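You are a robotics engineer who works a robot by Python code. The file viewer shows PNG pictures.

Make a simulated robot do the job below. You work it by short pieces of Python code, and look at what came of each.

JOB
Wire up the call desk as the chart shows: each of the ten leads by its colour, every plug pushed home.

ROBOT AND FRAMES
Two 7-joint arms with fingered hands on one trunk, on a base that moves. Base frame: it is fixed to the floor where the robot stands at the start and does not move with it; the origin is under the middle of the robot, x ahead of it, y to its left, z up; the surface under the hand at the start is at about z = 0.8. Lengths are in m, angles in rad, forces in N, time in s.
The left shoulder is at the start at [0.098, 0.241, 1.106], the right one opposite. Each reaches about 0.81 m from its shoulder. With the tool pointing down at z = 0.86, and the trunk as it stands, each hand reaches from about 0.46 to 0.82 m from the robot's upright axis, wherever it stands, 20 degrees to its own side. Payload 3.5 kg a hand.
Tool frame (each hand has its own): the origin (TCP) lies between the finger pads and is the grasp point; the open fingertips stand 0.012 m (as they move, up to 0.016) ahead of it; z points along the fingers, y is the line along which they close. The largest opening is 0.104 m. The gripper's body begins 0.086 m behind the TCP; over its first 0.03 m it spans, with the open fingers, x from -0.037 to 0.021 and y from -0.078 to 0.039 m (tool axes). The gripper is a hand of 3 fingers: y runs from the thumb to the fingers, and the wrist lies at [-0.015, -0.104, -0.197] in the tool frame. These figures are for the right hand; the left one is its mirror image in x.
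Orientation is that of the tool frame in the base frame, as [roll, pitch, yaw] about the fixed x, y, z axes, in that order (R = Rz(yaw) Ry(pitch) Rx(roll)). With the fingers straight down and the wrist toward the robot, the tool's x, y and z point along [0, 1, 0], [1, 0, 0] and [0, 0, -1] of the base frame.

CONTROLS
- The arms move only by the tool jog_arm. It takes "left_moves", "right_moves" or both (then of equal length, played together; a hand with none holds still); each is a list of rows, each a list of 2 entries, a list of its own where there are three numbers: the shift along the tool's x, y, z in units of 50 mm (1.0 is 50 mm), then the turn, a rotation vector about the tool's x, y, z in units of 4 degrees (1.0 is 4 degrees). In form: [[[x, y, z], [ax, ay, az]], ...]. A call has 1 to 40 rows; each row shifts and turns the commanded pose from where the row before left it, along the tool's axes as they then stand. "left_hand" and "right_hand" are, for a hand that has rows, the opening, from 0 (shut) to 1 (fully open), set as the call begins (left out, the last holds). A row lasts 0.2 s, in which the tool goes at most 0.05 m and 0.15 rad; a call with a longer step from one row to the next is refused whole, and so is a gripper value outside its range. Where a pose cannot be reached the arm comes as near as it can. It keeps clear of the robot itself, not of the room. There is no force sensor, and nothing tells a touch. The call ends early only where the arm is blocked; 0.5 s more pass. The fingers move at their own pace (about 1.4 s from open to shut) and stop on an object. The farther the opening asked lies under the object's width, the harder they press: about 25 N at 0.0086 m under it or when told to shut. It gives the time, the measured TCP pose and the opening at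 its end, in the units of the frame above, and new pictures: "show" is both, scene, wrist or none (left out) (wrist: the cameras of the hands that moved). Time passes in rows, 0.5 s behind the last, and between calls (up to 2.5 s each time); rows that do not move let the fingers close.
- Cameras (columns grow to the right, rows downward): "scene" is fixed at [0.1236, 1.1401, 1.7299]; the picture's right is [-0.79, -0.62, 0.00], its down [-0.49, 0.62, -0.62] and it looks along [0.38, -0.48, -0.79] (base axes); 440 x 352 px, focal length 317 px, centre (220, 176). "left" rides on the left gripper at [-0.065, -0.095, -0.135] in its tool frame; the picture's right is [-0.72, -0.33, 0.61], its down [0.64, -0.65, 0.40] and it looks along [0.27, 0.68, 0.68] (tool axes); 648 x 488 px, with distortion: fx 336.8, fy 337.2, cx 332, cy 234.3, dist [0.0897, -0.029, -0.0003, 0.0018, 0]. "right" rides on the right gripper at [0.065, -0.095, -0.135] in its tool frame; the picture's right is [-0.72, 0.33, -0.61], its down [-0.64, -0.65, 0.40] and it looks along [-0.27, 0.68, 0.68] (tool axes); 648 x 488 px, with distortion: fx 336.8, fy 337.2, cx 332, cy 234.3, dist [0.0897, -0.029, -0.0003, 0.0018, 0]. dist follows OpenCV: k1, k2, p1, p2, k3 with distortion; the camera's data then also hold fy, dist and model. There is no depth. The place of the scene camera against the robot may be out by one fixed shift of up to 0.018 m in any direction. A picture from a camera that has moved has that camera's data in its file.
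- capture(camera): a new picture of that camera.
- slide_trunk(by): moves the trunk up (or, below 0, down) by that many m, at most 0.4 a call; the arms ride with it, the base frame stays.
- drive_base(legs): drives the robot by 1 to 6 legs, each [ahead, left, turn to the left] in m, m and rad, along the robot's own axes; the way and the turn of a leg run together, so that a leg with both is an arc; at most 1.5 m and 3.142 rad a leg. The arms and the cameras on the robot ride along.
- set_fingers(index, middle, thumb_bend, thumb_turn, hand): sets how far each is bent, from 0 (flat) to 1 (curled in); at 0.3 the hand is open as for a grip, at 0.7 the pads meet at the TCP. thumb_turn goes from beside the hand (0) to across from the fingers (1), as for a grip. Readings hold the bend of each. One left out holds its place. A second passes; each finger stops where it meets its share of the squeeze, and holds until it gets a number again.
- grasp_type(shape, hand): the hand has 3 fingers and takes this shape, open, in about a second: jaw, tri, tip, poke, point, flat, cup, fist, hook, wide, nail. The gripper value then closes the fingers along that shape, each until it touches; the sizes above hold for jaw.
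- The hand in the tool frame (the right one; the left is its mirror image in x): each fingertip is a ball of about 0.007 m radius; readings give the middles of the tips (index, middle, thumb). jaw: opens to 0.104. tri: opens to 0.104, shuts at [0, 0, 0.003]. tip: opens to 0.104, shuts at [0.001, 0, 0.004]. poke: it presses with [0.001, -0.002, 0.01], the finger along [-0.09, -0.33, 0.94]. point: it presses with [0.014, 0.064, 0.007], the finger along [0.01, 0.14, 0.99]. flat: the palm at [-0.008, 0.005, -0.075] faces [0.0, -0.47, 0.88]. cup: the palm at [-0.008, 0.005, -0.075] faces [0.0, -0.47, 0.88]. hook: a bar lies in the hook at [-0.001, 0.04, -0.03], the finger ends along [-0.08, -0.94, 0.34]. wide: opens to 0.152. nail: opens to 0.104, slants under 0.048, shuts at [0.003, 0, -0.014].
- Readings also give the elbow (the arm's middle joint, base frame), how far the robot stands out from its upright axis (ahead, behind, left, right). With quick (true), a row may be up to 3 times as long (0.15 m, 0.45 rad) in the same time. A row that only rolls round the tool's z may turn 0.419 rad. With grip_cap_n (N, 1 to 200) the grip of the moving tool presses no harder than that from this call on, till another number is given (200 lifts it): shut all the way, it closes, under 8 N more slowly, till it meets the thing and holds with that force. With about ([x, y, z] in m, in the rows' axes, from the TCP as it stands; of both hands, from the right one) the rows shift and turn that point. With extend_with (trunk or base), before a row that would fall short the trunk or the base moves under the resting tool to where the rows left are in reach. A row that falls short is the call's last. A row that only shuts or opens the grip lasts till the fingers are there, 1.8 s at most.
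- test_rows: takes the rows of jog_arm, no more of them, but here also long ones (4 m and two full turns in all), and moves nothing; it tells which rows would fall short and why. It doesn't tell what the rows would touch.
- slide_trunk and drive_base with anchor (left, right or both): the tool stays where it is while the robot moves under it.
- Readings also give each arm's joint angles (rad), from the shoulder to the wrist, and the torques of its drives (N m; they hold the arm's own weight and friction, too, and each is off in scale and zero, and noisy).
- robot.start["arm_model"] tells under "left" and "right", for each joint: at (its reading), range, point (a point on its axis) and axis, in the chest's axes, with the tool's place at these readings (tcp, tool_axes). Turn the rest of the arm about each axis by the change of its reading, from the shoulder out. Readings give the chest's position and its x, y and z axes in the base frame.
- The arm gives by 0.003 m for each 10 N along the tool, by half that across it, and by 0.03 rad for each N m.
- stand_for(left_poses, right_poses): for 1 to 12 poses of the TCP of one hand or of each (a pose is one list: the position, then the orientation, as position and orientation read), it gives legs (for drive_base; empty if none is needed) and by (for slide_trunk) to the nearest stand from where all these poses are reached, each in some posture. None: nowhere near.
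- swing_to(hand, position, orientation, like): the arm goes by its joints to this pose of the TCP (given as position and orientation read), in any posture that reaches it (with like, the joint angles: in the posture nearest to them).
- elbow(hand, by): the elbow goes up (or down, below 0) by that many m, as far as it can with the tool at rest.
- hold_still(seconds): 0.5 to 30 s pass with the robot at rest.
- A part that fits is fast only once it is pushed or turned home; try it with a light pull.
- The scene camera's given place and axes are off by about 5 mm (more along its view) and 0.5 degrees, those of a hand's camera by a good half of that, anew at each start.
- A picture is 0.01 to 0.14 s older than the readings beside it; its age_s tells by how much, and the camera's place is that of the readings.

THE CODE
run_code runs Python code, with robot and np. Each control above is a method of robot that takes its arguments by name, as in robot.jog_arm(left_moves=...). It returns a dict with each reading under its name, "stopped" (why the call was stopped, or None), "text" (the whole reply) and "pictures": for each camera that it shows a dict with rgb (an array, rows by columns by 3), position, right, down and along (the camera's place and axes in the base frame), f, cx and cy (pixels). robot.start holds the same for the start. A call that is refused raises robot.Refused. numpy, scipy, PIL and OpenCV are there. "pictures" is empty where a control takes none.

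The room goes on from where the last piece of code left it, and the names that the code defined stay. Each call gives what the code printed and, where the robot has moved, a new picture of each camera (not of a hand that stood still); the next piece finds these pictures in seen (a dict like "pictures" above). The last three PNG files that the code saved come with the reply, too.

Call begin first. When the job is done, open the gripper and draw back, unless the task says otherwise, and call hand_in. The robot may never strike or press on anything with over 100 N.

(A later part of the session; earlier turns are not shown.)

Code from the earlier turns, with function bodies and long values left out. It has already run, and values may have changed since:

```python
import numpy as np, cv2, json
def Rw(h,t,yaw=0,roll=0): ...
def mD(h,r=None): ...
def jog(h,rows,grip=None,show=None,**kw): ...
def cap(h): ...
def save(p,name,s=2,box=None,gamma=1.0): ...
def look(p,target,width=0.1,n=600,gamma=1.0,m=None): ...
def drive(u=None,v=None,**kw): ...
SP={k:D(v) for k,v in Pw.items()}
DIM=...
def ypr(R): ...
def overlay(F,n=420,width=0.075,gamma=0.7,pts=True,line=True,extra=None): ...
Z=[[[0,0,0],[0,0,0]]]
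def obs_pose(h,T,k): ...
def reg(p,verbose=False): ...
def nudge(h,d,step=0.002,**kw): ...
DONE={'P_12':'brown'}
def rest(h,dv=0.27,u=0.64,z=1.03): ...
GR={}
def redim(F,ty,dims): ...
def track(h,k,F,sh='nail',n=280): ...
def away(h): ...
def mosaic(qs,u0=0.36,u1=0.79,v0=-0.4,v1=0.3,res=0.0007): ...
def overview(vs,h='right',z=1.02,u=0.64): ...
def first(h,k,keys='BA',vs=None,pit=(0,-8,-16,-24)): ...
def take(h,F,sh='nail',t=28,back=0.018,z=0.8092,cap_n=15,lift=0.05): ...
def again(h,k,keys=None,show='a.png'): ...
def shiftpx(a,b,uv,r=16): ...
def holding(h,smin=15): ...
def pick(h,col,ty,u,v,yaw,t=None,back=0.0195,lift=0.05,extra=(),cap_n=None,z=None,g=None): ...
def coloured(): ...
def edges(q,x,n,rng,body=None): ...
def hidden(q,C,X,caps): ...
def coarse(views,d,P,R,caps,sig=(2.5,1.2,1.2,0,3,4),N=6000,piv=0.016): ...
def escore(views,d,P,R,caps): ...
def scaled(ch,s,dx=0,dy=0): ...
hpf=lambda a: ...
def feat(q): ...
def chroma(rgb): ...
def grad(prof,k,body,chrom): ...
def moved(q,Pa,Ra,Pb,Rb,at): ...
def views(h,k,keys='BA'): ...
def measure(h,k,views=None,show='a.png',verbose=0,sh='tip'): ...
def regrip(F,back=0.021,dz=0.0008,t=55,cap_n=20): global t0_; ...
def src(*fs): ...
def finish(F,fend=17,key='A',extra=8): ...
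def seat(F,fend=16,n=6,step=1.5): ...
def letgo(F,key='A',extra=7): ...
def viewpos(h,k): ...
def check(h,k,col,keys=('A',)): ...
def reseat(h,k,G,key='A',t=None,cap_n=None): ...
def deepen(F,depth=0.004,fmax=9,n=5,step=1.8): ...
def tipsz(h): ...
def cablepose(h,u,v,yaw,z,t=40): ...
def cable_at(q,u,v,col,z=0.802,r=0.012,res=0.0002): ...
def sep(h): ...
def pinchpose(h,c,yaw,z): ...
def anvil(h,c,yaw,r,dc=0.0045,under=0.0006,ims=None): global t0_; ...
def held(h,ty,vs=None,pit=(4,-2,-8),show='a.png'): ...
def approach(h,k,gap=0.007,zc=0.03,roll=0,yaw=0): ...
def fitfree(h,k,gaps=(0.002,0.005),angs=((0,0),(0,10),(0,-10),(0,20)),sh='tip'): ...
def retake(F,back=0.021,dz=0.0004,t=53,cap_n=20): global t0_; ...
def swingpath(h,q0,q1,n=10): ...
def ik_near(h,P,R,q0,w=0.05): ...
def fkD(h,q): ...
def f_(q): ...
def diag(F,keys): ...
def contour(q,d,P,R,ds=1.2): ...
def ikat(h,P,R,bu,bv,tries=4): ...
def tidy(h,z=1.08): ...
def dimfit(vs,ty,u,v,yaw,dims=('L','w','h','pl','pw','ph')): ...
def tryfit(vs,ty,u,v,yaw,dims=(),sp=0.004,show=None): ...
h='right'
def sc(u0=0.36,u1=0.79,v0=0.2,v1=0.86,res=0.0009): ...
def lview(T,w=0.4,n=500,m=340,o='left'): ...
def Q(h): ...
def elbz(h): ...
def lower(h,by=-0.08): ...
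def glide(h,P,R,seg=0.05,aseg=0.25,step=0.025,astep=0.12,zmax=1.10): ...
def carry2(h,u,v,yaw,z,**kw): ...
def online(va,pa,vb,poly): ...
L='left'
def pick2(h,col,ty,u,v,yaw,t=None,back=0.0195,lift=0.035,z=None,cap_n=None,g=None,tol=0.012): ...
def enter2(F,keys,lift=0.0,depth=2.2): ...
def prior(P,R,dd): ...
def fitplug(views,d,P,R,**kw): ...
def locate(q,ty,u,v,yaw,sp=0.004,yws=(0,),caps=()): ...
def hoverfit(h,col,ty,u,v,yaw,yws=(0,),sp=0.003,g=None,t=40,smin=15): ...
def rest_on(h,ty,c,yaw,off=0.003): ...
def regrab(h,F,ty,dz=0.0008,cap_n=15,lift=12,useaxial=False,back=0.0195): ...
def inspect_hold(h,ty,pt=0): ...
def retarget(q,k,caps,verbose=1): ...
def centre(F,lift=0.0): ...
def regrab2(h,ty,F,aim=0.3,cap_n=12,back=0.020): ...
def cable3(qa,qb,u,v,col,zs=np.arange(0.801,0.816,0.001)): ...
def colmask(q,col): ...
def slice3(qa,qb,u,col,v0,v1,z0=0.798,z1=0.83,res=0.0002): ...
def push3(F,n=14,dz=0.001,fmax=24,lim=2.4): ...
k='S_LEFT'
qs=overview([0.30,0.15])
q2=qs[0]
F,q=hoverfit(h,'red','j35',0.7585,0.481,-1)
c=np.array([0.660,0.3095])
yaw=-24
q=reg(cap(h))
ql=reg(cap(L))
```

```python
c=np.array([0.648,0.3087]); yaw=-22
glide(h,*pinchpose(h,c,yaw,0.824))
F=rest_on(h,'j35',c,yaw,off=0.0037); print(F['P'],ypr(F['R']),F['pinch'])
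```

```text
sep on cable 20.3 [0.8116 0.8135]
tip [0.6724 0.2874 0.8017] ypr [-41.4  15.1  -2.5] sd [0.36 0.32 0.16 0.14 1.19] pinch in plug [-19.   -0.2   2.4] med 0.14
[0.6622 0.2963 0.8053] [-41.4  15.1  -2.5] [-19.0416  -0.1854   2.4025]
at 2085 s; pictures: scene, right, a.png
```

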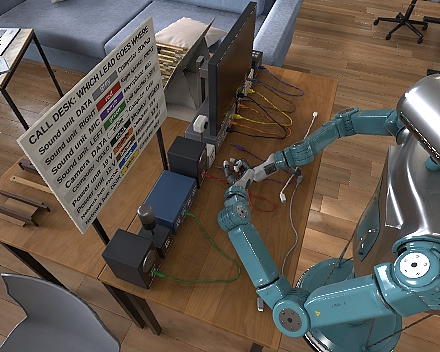

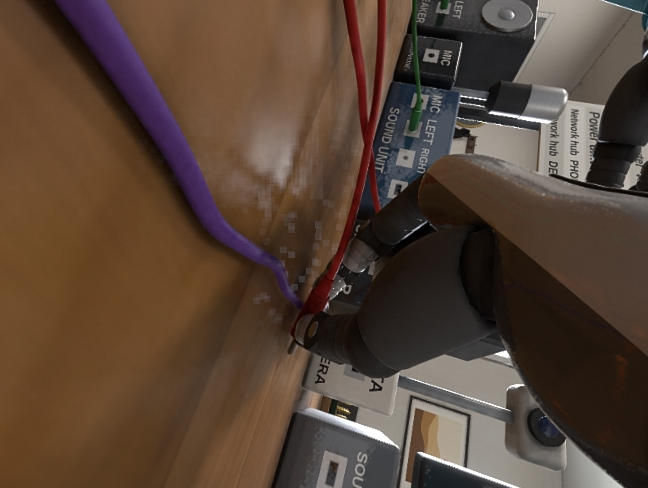

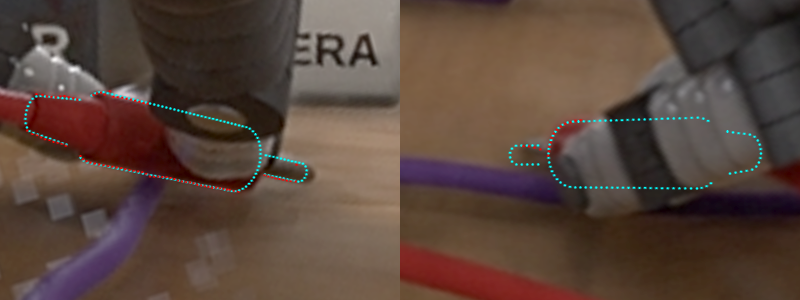

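```python
F=regrab2(h,'j35',F,aim=0.6,back=0.0195); print(F['pinch'],sep(h),GR[h])
```

```text
tip [0.6719 0.2856 0.8016] ypr [-43.6  13.4  -0. ] sd [0.34 0.32 0.27 0.3  0.69] pinch in plug [-20.4  -0.9   1.2] med 0.2
 axis 0.8104 open tips 0.8108 closed 0.8108 offset 1.2 sep 19.2
tip [0.6721 0.286  0.8129] ypr [-44.6  14.1  -0.6] sd [0.36 0.33 0.22 0.24 0.78] pinch in plug [-20.6  -1.3   0.9] med 0.15
sep 19.0 {'sh': 'tip', 't': 58.1, 'back': np.float64(0.020593333634532023), 'drop': np.float64(0.0008583918612515445)}
[-20.5933  -1.325    0.8584] 18.99157708037961 {'sh': 'tip', 't': 58.1, 'back': np.float64(0.020593333634532023), 'drop': np.float64(0.0008583918612515445)}
at 2088 s; pictures: scene, right, b.png
```

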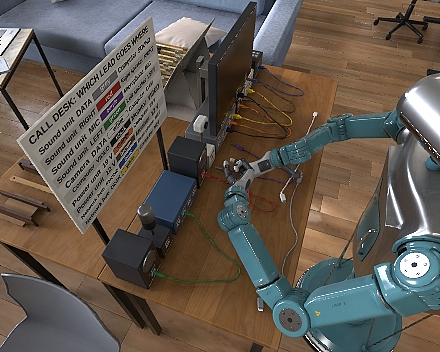

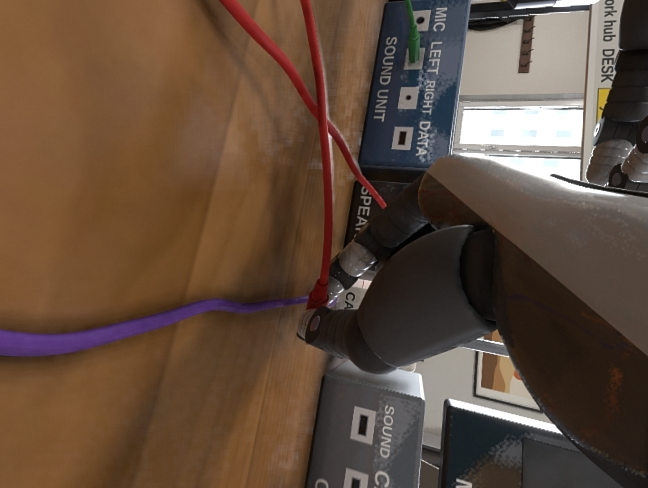

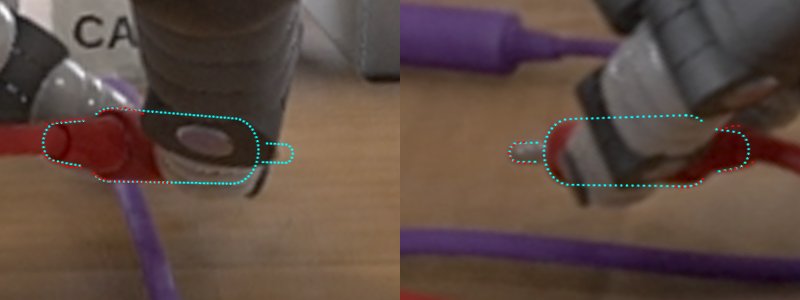

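```python
k='S_RIGHT'
P=mD(L)[0]; glide(L,[0.66,P[1]+0.17,1.03],Rw(L,55,-15))
nudge(h,[0,0,25],step=0.01); carry2(h,0.69,0.35,-15,0.868)
drive(0.085,0.5465); carry2(h,0.71,0.51,3,0.86)
approach(h,k,zc=0,gap=0.009,yaw=5); F=first(h,k,['B','A2'],pit=(4,-2,-8))
```

```text
sep 19.0 [ 1.005  0.604 -1.087  2.037  0.166 -0.939 -0.286] elbow z 0.9299
base [ 0.0831  0.5502 -0.0007]
sep 18.8 [ 1.171  0.661 -1.248  1.894  0.536 -0.559 -0.562] elbow z 0.9632
hand shift between views [-0.03 -0.12  0.01]
scores [(82, -2), (79, -2), (75, -3)]
tip [0.7648 0.5164 0.8408] ypr [-0.1 -2.2  1.8] sd [0.08 0.19 0.11 0.25 0.33] pinch in plug [-19.6  -1.5   1.6] med 0.13
==> tip - socket (mm) [-9.55 -0.14  0.8 ] n [8, 7, 5]
at 2105 s; pictures: scene, right, left, a.png
```

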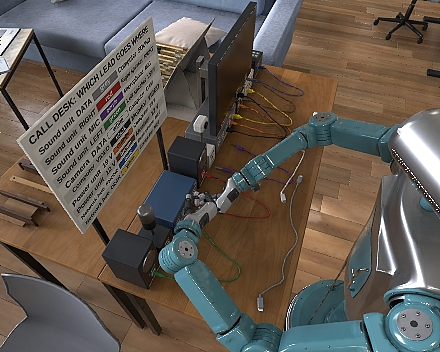

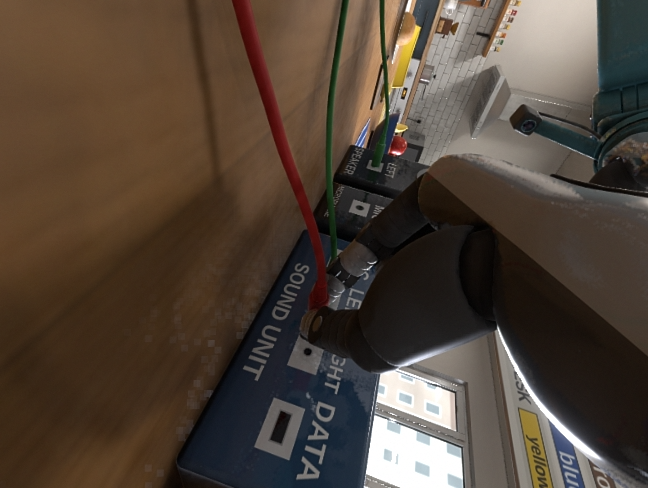

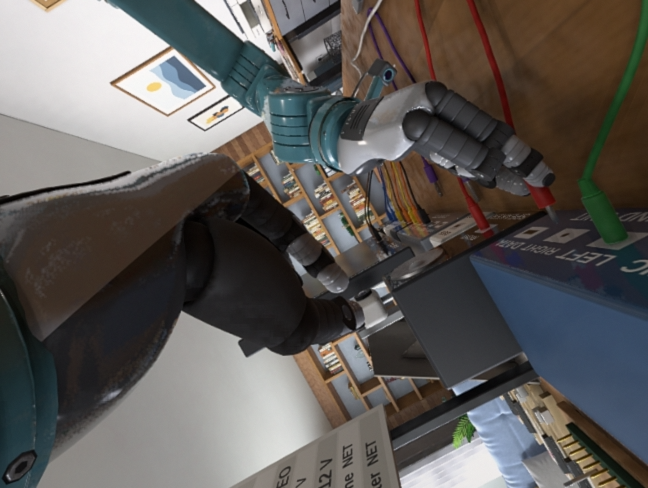

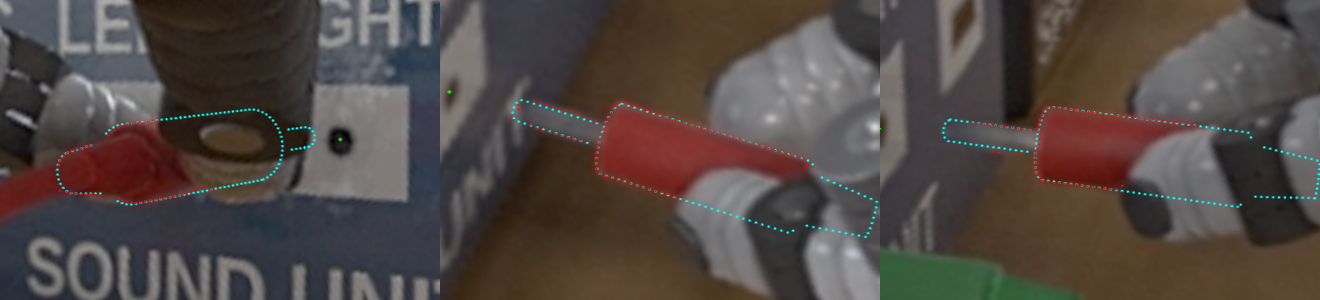

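```python
F=enter2(F,['B','A2'],depth=2.8)
if F['in']: F=deepen(F,0.0075,fmax=8)
print(F['gap'],F['f'],F['pinch'])
```

```text
hand shift between views [ 0.15 -0.22  0.38]
tip [0.7698 0.518  0.8399] ypr [ 2.8 -0.6  1.9] sd [0.08 0.15 0.11 0.25 0.39] pinch in plug [-20.3  -1.7   1. ] med 0.11
==> tip - socket (mm) [-4.61  1.48 -0.1 ] n [8, 5, 5]
hand shift between views [ 0.04 -0.36  0.28]
tip [0.7693 0.5168 0.8404] ypr [-0.5 -0.3  1.6] sd [0.06 0.14 0.1  0.23 0.4 ] pinch in plug [-19.4  -1.6   0.9] med 0.09
==> tip - socket (mm) [-5.03  0.25  0.37] n [9, 5, 5]
  bias spread [-0.3  0.1  0.3 -0.6  0.1  0.2 -0.   0.3] plate shift [0. 0. 0.] [9, 9, 9, 9]
 gap 11.6 ang [1. 0.] F [ 2.7  2.1 -1.6] give -0.2 pinch [-19.3  -1.3   0.7] sep 19.6 x [ 2.3 -1. ] med 0.11
in
 gap 10.8 ang [-1.1 -1.2] F [ 3.7  1.9 -1. ] give 0.5 pinch [-19.   -1.4   0.7] sep 19.6 x [ 2.3 -1. ] med 0.13
 gap 9.6 ang [-0.2 -2.1] F [ 4.   1.2 -0.4] give 0.7 pinch [-19.8  -0.9   2.1] sep 19.2 x [1.5 0.1] med 0.11
 gap 7.9 ang [ 0.3 -0.5] F [ 6.   2.6 -1.4] give 0.7 pinch [-19.1  -1.    1.9] sep 18.5 x [ 1.5 -0.5] med 0.09
 gap 6.5 ang [-0.7 -1.5] F [ 6.6  2.9 -1.5] give 1.3 pinch [-19.2  -1.1   2. ] sep 18.5 x [ 1.5 -0.5] med 0.10
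 gap 5.7 ang [-1.5 -0.1] F [ 7.9  2.  -0.8] give 1.8 pinch [-18.8  -1.    2.1] sep 18.5 x [ 1.5 -0.5] med 0.08
0.0056913849107299574 [ 7.9  2.  -0.8] [-18.8189  -1.0071   2.0647]
at 2119 s; pictures: scene, right, b.png, a.png
```

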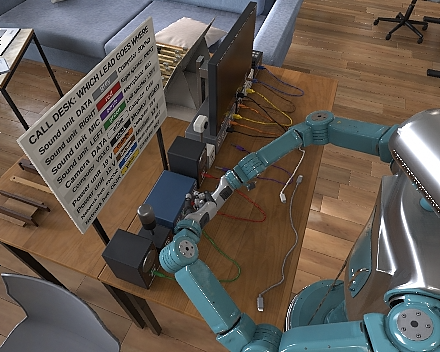

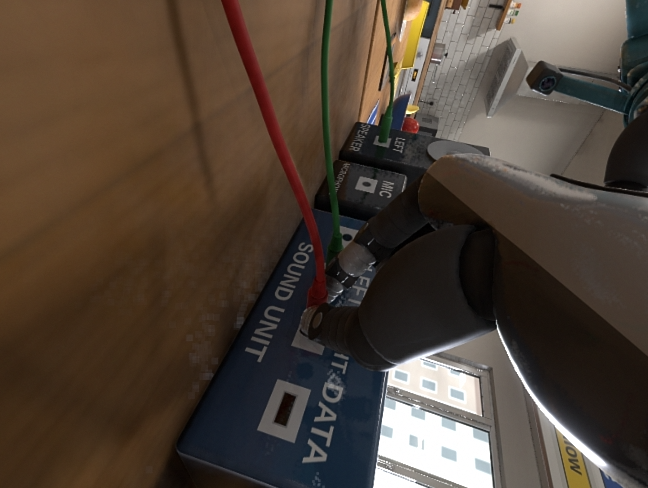

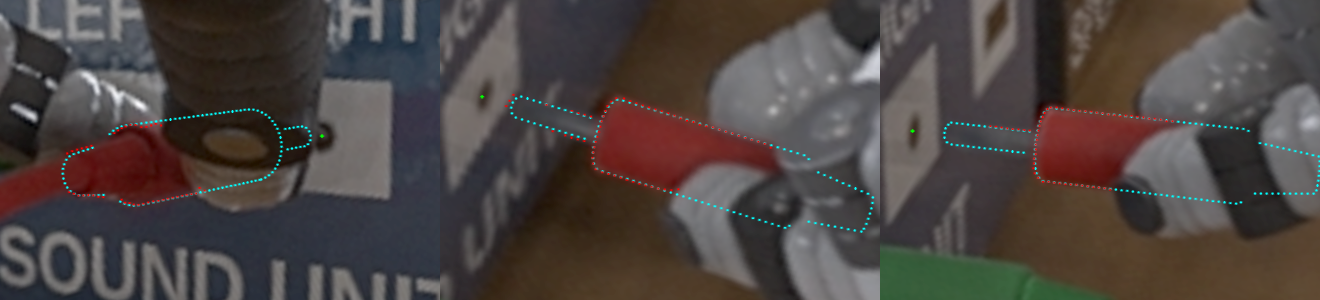

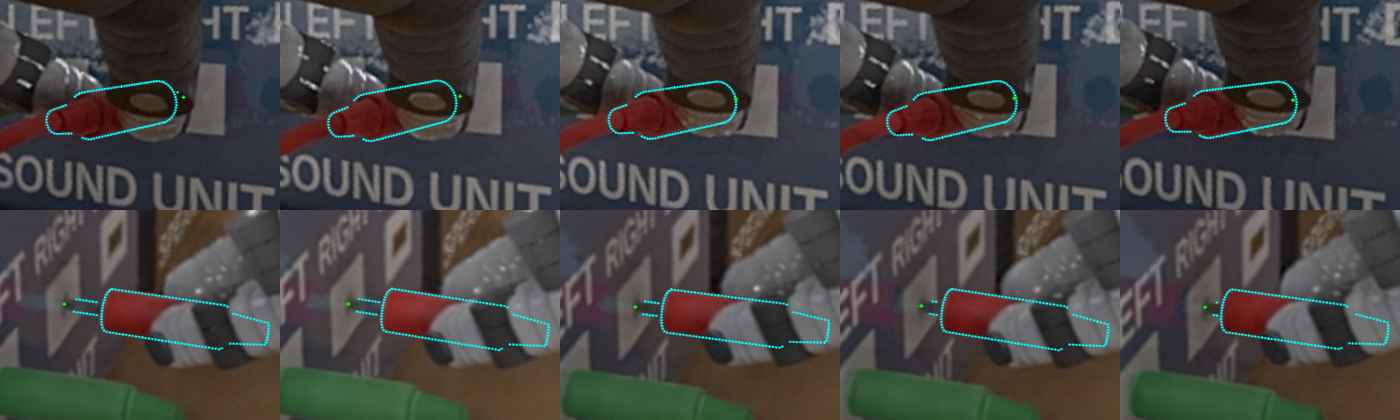

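```python
jog(h,Z,0.0,grip_cap_n=18); F=track(h,k,F,'tip'); F=push3(F,dz=0.0008,lim=2.6)
if F['home']: F=seat(F,13,n=3)
print(F['gap'],F['f'],F['pinch'],F['ang'])
```

```text
gap 5.3 ang [-0.2 -0.6] F [ 7.   2.5 -1.2] give 1.1 pinch [-19.3  -0.5   1.8] sep 18.1 x [2.7 0.3] med 0.11
 gap 5.2 ang [-1.2  0.1] F [ 8.1  0.7 -0.1] give 2.9 pinch [-18.4  -0.7   3. ] sep 19.1 x [ 0.8 -1.3] med 0.09
 gap 5.3 ang [ 0.4 -0.8] F [0. 0. 0.] give -0.5 pinch [-21.1   0.6   1.2] sep 29.6 x [ 0.2 -0.5] med 0.18
 gap 5.3 ang [ 0.2 -0.5] F [-0.2  1.1 -0.4] give -0.8 pinch [-20.8  -0.9   0.7] sep 17.7 x [ 1.9 -1.1] med 0.12
 gap 5.3 ang [ 0.3 -0.6] F [-0.1  1.2 -0.4] give -0.9 pinch [-21.1  -1.1   0.1] sep 18.2 x [1.9 0.3] med 0.09
 gap 5.3 ang [0.4 0.3] F [ 6.1  2.2 -1.6] give 0.6 pinch [-20.7  -1.    0.4] sep 18.2 x [1.9 0.3] med 0.11
 gap 5.2 ang [-0.6  0.2] F [ 8.   1.4 -0.4] give 2.0 pinch [-20.8  -0.8   0.3] sep 17.8 x [1.9 1.5] med 0.12
 gap 5.0 ang [-1.8 -1.2] F [10.9  2.4 -1.4] give 3.2 pinch [-20.3  -0.9   0.5] sep 17.8 x [1.9 1.5] med 0.12
 gap 4.4 ang [-2.5 -1.2] F [13.   2.4 -1.7] give 4.3 pinch [-19.8  -0.9   0.9] sep 17.7 x [1.9 2.1] med 0.11
 gap 4.1 ang [-2.3 -1.1] F [13.2  0.3 -0.7] give 5.6 pinch [-19.4  -0.8   1.1] sep 17.7 x [1.9 2.1] med 0.12
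 gap 0.5 ang [-1.7 -1.4] F [11.2  0.2 -1.5] give 4.0 pinch [-19.9  -1.1   0.8] sep 18.3 x [1.9 3.4] med 0.11
 gap 0.0 ang [-1.4 -0.2] F [11.1 -0.4 -0.2] give 4.6 pinch [-19.5  -1.4   1.6] sep 18.6 x [1.9 1.5] med 0.13
 gap -0.0 ang [-1.2  0.3] F [15.9  0.8 -1.8] give 5.5 pinch [-19.2  -1.4   1.2] sep 18.6 x [1.9 1.5] med 0.13
-1.7465727530918684e-05 [15.9  0.8 -1.8] [-19.195   -1.4277   1.2406] [-1.2  0.3]
at 2130 s; pictures: scene, right, a.png
```

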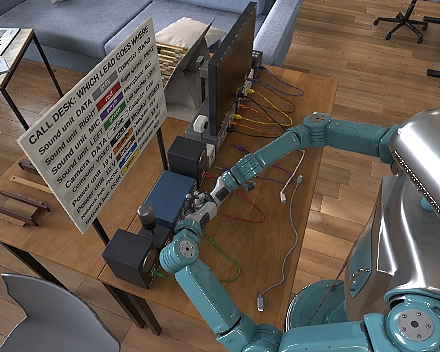

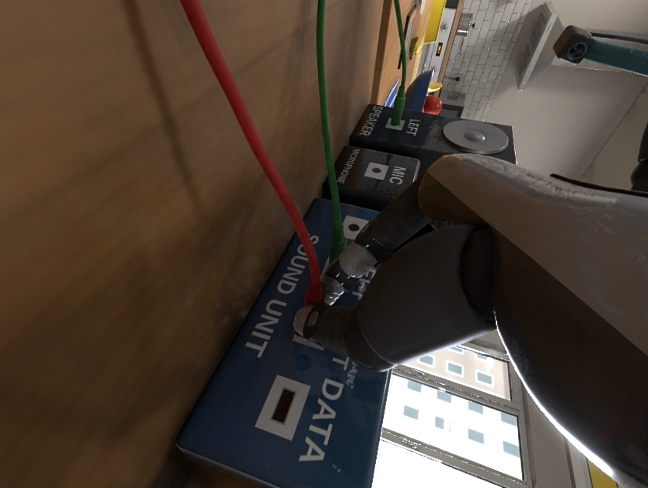

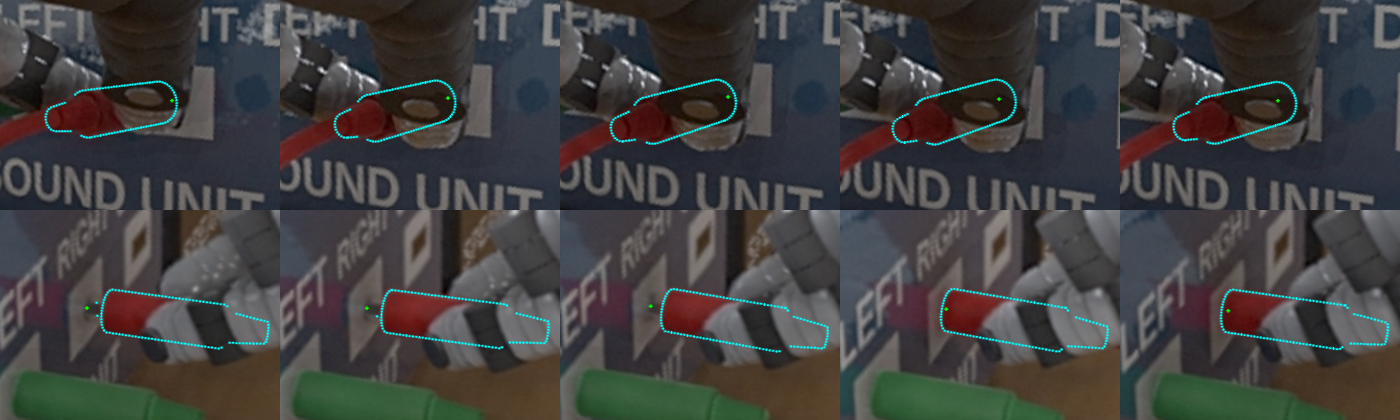

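```python
G=letgo(F,'A2'); DONE['S_RIGHT']='red'; away(h)
rest(L); drive(0.04,0.43); rest(L); tidy(h,1.03)
qs=[]
for u_,v_ in ((0.62,0.50),(0.56,0.30),(0.56,0.12)):
    glide(h,[u_,v_,1.02],Rw(h,12,-10)); qs.append(reg(cap(h)))
save(mosaic(qs,0.36,0.79,0.05,0.84,0.0006),'a.png',1)
```

```text
gap -0.1 ang [ 0.8 -0. ] F [ 8.4 -1.8 -0.7] give 3.3 pinch [-19.7  -1.    1.2] sep 18.1 x [1.9 1.2] med 0.16
    S_RIGHT gap -0.0 yaw,pitch [ 0.5 -0.1] med 0.13
base [0.0431 0.4277 0.0003]
right q [1.518, 0.593, -1.278, 1.883, 1.031, -0.93, -0.489] elbow [0.3979 0.0415 1.0422]
at 2154 s; pictures: scene, right, left, b.png, a.png
```

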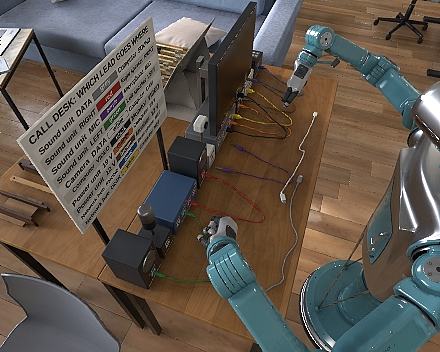

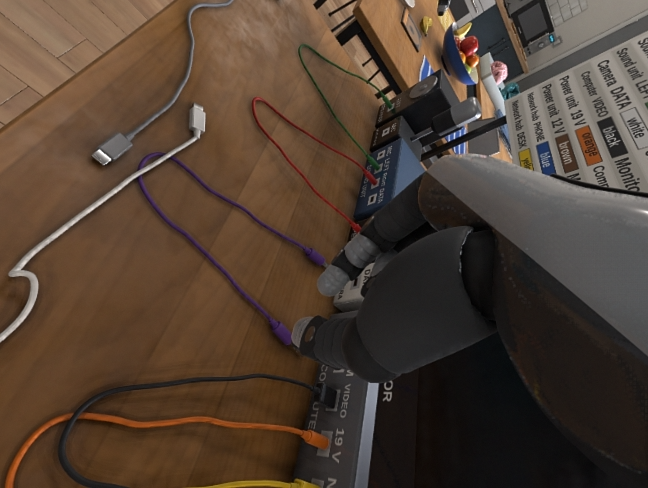

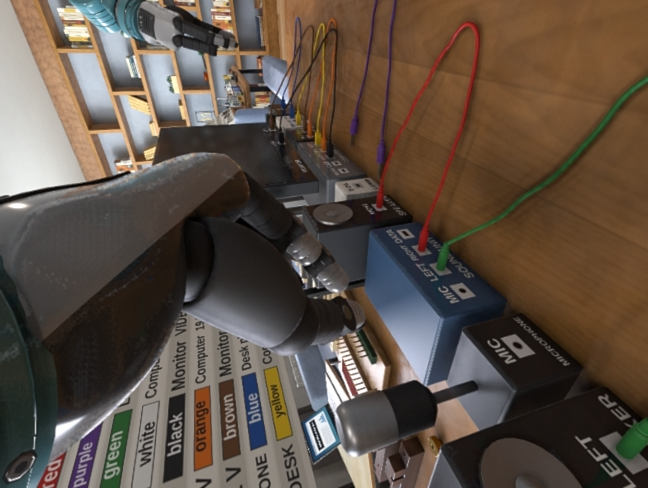

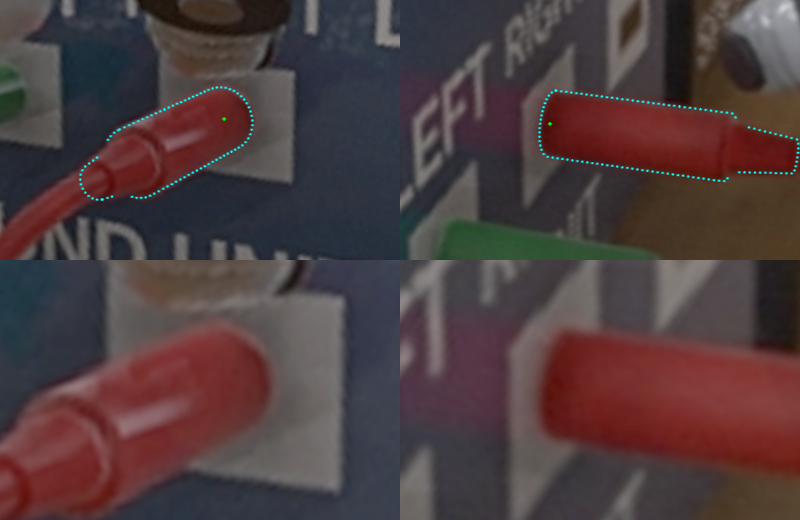

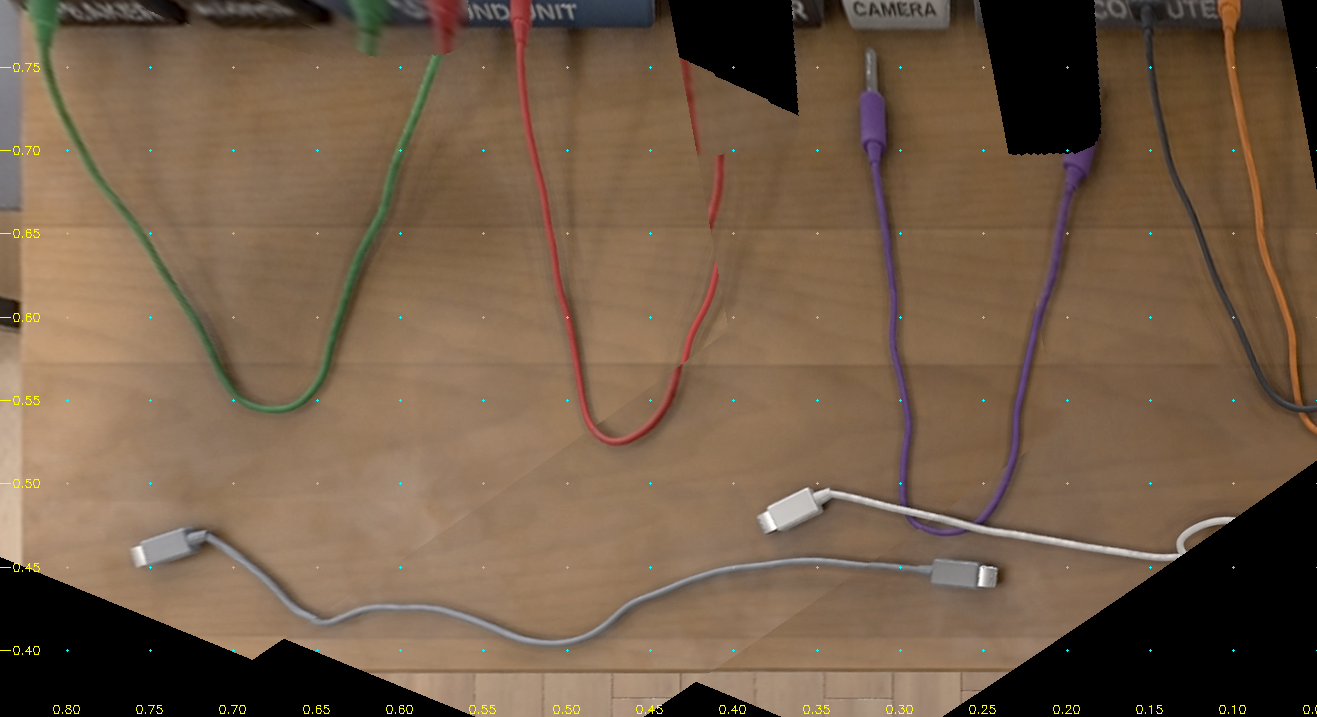

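```python
drive(0.07,0.36); rest(L)
glide(h,[0.66,0.30,0.98],Rw(h,30,0))
F,q=hoverfit(h,'purple','j63',0.7345,0.3165,2)
take(h,F,sh='tip',t=53,back=0.019,z=0.8068,cap_n=12,lift=0.02)
glide(L,*obs_pose(L,np.array([0.745,0.34,0.835]),'A'))
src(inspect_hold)
F=inspect_hold(h,'j63',0); print(F['pinch'],GR[h])
```

```text
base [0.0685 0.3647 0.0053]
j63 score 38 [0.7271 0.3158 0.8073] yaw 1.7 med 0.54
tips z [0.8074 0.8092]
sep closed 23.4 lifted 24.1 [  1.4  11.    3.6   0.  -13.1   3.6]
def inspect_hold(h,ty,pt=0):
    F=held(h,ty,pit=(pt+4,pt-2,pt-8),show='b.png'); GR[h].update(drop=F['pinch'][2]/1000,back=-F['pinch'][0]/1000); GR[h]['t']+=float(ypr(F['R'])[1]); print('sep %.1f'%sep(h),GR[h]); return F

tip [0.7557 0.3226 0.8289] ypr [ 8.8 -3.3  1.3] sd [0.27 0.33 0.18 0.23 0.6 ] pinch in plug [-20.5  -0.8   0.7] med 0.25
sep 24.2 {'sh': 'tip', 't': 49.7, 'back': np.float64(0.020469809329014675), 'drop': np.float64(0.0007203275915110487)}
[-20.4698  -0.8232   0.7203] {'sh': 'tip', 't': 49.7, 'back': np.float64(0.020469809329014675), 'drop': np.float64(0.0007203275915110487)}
at 2176 s; pictures: scene, right, left, c.png, b.png
```

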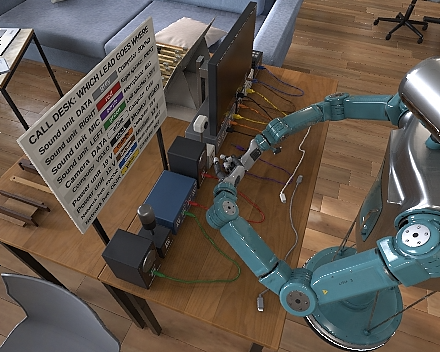

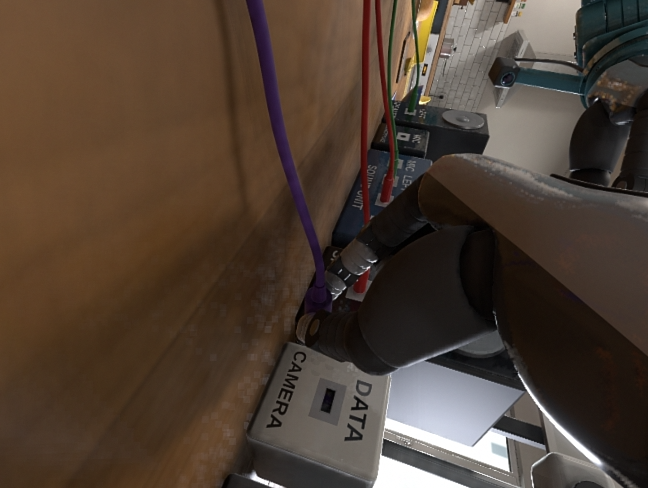

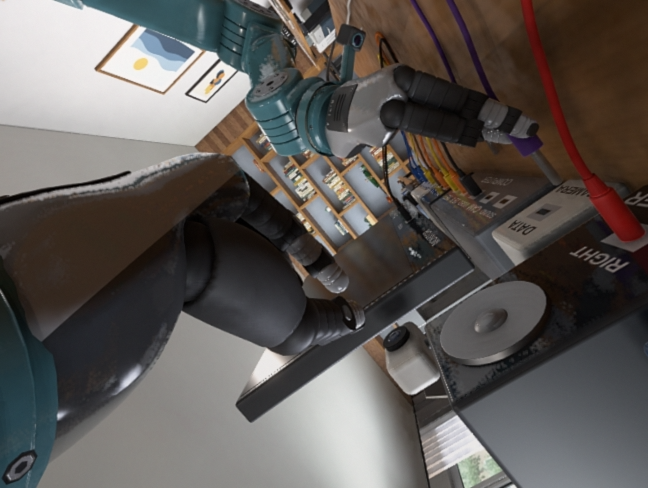

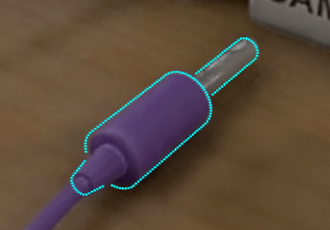

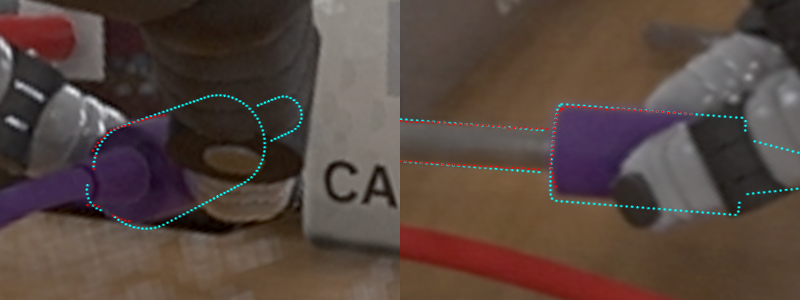

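```python
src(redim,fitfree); print(DIM['j63'],DIM['j35'])
k='S_MIC'
P=mD(L)[0]; glide(L,[0.66,P[1]+0.17,1.03],Rw(L,55,-15))
carry2(h,0.725,0.32,0,0.90); carry2(h,0.72,0.36,0,0.95)
drive(0.07,0.50); print(sep(h))
save(lview([0.58,0.35,0.84],0.5,800,500),'a.png',1)
```

```text
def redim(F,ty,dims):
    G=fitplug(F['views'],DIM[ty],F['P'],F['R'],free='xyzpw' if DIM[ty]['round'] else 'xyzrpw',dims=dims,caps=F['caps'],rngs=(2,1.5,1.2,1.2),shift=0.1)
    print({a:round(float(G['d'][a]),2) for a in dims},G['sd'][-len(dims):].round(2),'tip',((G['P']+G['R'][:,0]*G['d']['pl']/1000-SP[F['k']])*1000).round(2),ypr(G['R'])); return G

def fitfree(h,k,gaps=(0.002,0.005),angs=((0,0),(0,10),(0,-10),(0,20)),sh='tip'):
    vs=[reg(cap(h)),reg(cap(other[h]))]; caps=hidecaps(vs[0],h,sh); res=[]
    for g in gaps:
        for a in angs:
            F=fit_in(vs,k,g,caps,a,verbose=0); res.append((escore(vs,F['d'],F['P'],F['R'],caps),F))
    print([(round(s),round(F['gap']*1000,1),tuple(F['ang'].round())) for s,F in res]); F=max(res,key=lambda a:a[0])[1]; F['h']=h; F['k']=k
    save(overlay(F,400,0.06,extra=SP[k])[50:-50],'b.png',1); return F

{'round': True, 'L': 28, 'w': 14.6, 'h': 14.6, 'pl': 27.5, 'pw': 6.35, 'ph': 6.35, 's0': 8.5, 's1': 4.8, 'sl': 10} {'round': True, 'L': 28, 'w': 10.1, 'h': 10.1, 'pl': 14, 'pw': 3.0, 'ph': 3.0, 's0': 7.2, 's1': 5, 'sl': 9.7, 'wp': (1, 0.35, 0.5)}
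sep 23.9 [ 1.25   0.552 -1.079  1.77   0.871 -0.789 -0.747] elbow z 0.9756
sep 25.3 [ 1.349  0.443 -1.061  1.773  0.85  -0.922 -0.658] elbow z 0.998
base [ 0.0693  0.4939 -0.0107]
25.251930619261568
at 2185 s; pictures: scene, right, left, a.png
```

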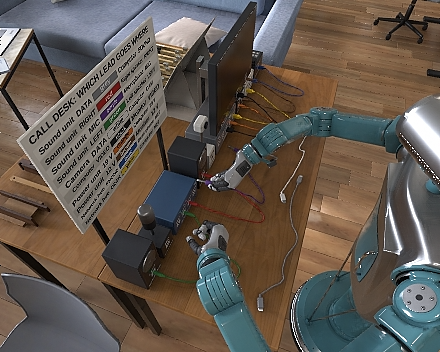

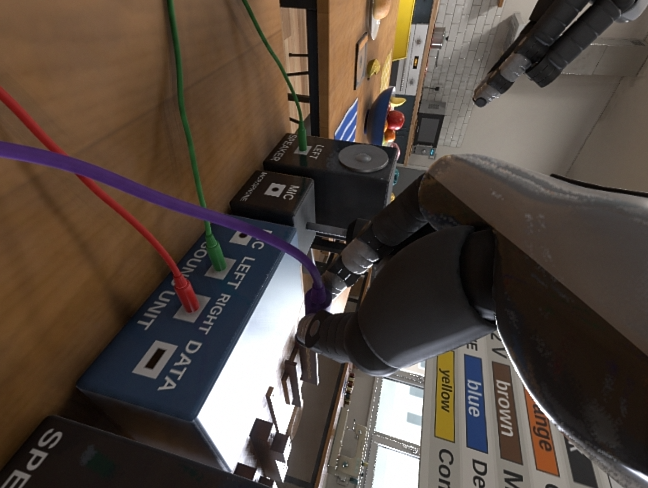

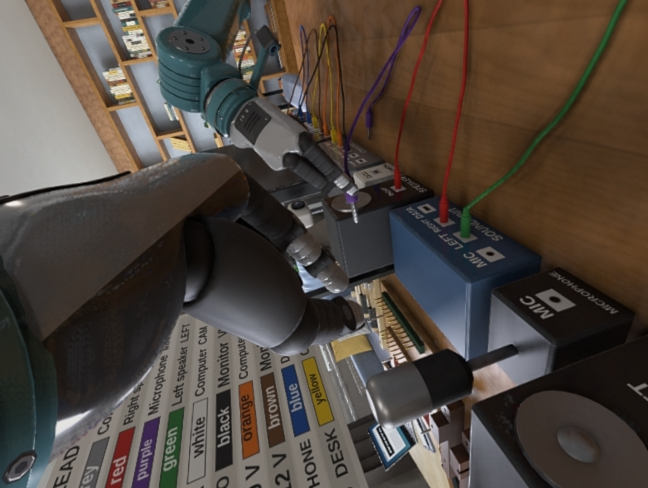

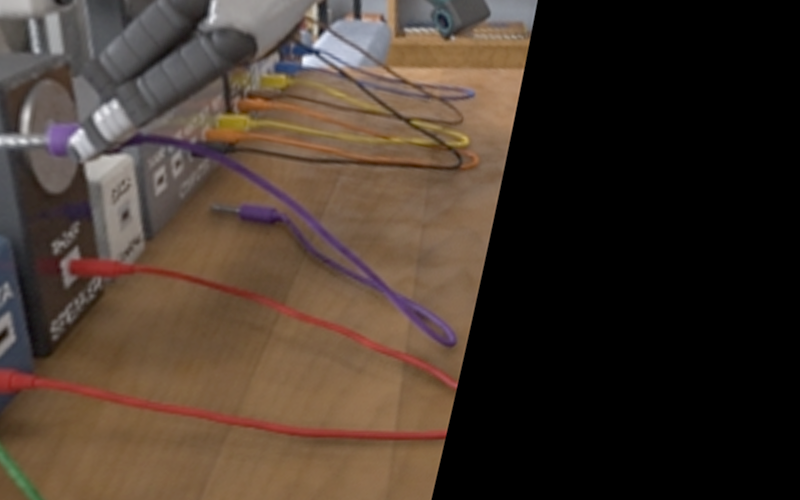

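```python
drive(0.08,0.625); carry2(h,0.725,0.605,0,0.90)
approach(h,k,zc=0.012,gap=0.008,yaw=-3); F=first(h,k,['B','A'],pit=(4,-2,-8))
G=redim(F,'j63',('w','pw','pl'))
```

```text
base [0.0798 0.6291 0.0023]
sep 24.4 [ 1.229  0.531 -1.075  1.815  0.794 -0.824 -0.679] elbow z 0.9712
hand shift between views [ 0.06 -0.26 -0.01]
scores [(54, 1), (46, 1), (50, 1)]
tip [0.7649 0.6033 0.8395] ypr [1.5 0.1 2.2] sd [0.07 0.09 0.06 0.13 0.2 ] pinch in plug [-18.4  -1.6   1.8] med 0.19
==> tip - socket (mm) [-9.5   2.86 -0.53] n [5, 7, 5]
{'w': 13.43, 'pw': 6.18, 'pl': 28.44} [0.05 0.04 0.11] tip [-8.37  2.14 -1.44] [1.3 1.6 2.2]
at 2199 s; pictures: scene, right, left, a.png
```

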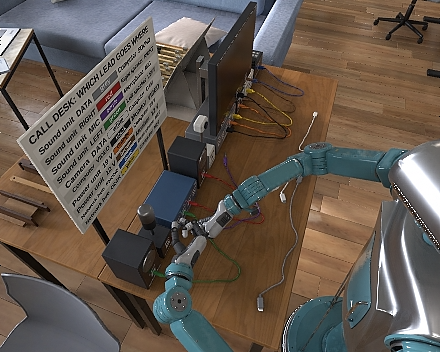

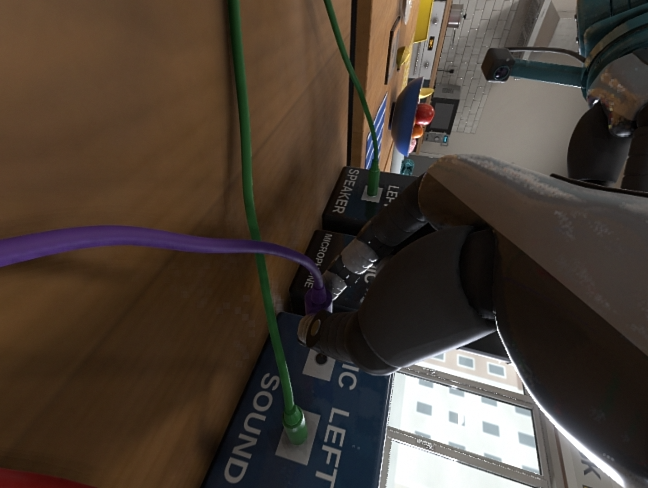

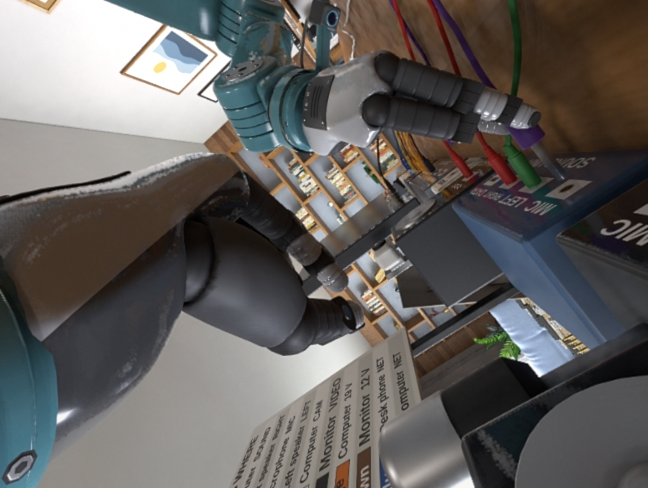

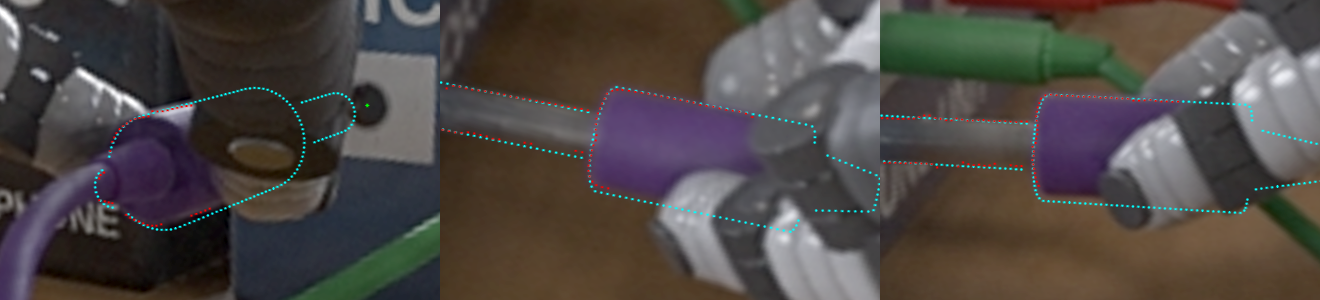

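```python
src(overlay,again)
DIM['j63'].update(w=13.3,h=13.3,pw=6.2,ph=6.2,pl=28.3)
F=first(h,k,vs=F['views'],pit=(4,0,-4)); G=redim(F,'j63',('w','pw','pl','s0','s1','L')); save(overlay(G,480,0.09,extra=SP[k])[90:-90],'b.png',1)
```

```text
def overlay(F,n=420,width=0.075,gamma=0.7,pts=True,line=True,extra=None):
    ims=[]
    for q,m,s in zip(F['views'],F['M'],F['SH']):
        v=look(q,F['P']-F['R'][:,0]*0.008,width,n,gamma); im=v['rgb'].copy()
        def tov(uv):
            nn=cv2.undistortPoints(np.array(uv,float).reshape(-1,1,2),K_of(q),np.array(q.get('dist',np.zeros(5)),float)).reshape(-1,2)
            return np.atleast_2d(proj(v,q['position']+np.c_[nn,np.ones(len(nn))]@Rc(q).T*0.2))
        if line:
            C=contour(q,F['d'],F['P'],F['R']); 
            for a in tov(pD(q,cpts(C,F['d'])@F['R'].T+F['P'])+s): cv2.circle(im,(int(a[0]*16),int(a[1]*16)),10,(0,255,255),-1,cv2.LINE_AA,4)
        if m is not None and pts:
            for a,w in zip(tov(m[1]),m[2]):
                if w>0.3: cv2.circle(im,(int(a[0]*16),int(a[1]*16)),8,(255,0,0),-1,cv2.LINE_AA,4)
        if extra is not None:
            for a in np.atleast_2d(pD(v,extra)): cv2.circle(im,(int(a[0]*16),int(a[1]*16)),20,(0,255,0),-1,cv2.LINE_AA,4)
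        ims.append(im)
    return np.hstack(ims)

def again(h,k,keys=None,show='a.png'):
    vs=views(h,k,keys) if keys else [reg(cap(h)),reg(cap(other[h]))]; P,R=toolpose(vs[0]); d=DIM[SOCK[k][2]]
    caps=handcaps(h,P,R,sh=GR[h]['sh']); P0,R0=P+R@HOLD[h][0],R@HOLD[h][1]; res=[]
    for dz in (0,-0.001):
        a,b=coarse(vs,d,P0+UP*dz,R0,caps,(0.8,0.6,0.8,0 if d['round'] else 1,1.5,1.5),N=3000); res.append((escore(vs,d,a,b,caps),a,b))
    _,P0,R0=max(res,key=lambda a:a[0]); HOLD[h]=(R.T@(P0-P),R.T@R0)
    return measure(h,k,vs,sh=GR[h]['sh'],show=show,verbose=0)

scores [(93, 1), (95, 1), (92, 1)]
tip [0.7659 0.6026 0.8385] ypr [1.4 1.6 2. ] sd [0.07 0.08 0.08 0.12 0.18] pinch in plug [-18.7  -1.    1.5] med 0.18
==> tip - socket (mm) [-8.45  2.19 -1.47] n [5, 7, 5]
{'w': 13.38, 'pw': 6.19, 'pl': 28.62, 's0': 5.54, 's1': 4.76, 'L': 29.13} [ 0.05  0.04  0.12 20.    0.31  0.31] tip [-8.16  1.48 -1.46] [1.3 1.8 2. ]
at 2199 s; pictures: a.png, b.png
```

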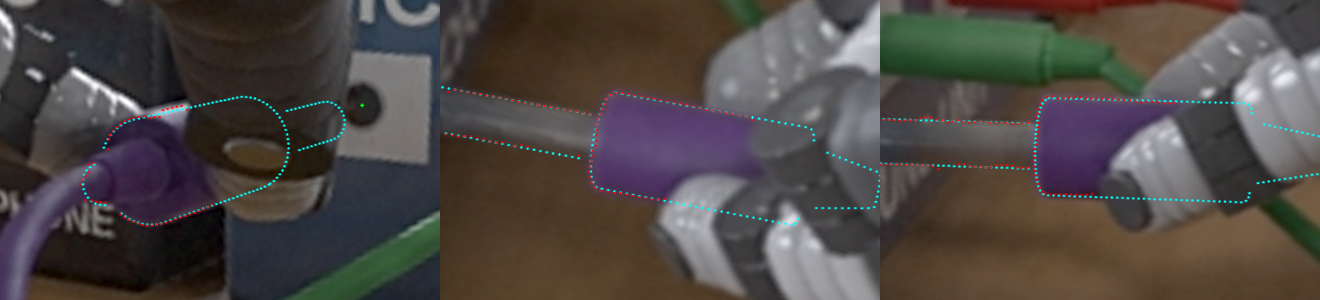

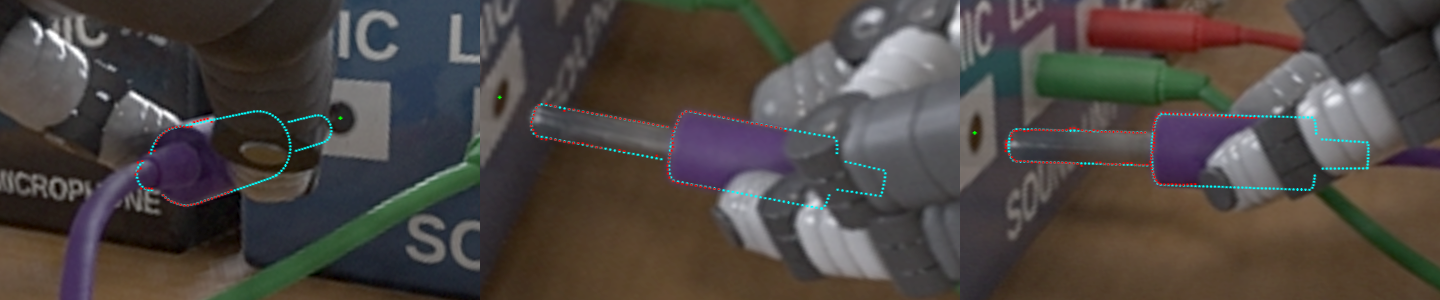

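```python
DIM['j63'].update(w=13.35,h=13.35,pw=6.2,ph=6.2,pl=28.6,L=29,s0=7.5)
F=first(h,k,vs=F['views'],pit=(4,0))
F=enter2(F,['B','A'],depth=3.0)
print(F['gap'],F['f'],F['pinch']); save(F['im'],'a.png',1)
```

```text
scores [(91, 2), (94, 1)]
tip [0.7662 0.602  0.8386] ypr [1.3 1.7 2. ] sd [0.05 0.11 0.05 0.11 0.18] pinch in plug [-18.6  -0.4   1.3] med 0.15
==> tip - socket (mm) [-8.18  1.59 -1.42] n [5, 7, 5]
hand shift between views [ 0.22 -0.94 -0.05]
tip [0.7696 0.6009 0.8395] ypr [ 0.5 -0.   2.1] sd [0.05 0.08 0.05 0.1  0.16] pinch in plug [-18.5  -0.5   1.2] med 0.18
==> tip - socket (mm) [-4.72  0.47 -0.55] n [6, 6, 6]
  bias spread [ 0.  -0.3 -0.1 -0.   0.2  0.1 -0.2  0.2] plate shift [0. 0. 0.] [6, 6, 6, 6]
 gap 25.8 ang [ 0.4 -0.2] F [-0.1  0.1  0. ] give -0.2 pinch [-18.4  -0.4   1.2] sep 24.4 x [ 0.6 -2.4] med 0.20
in
0.02579653330328302 [-0.1  0.1  0. ] [-18.3512  -0.3578   1.1787]
at 2206 s; pictures: scene, right, b.png, a.png
```

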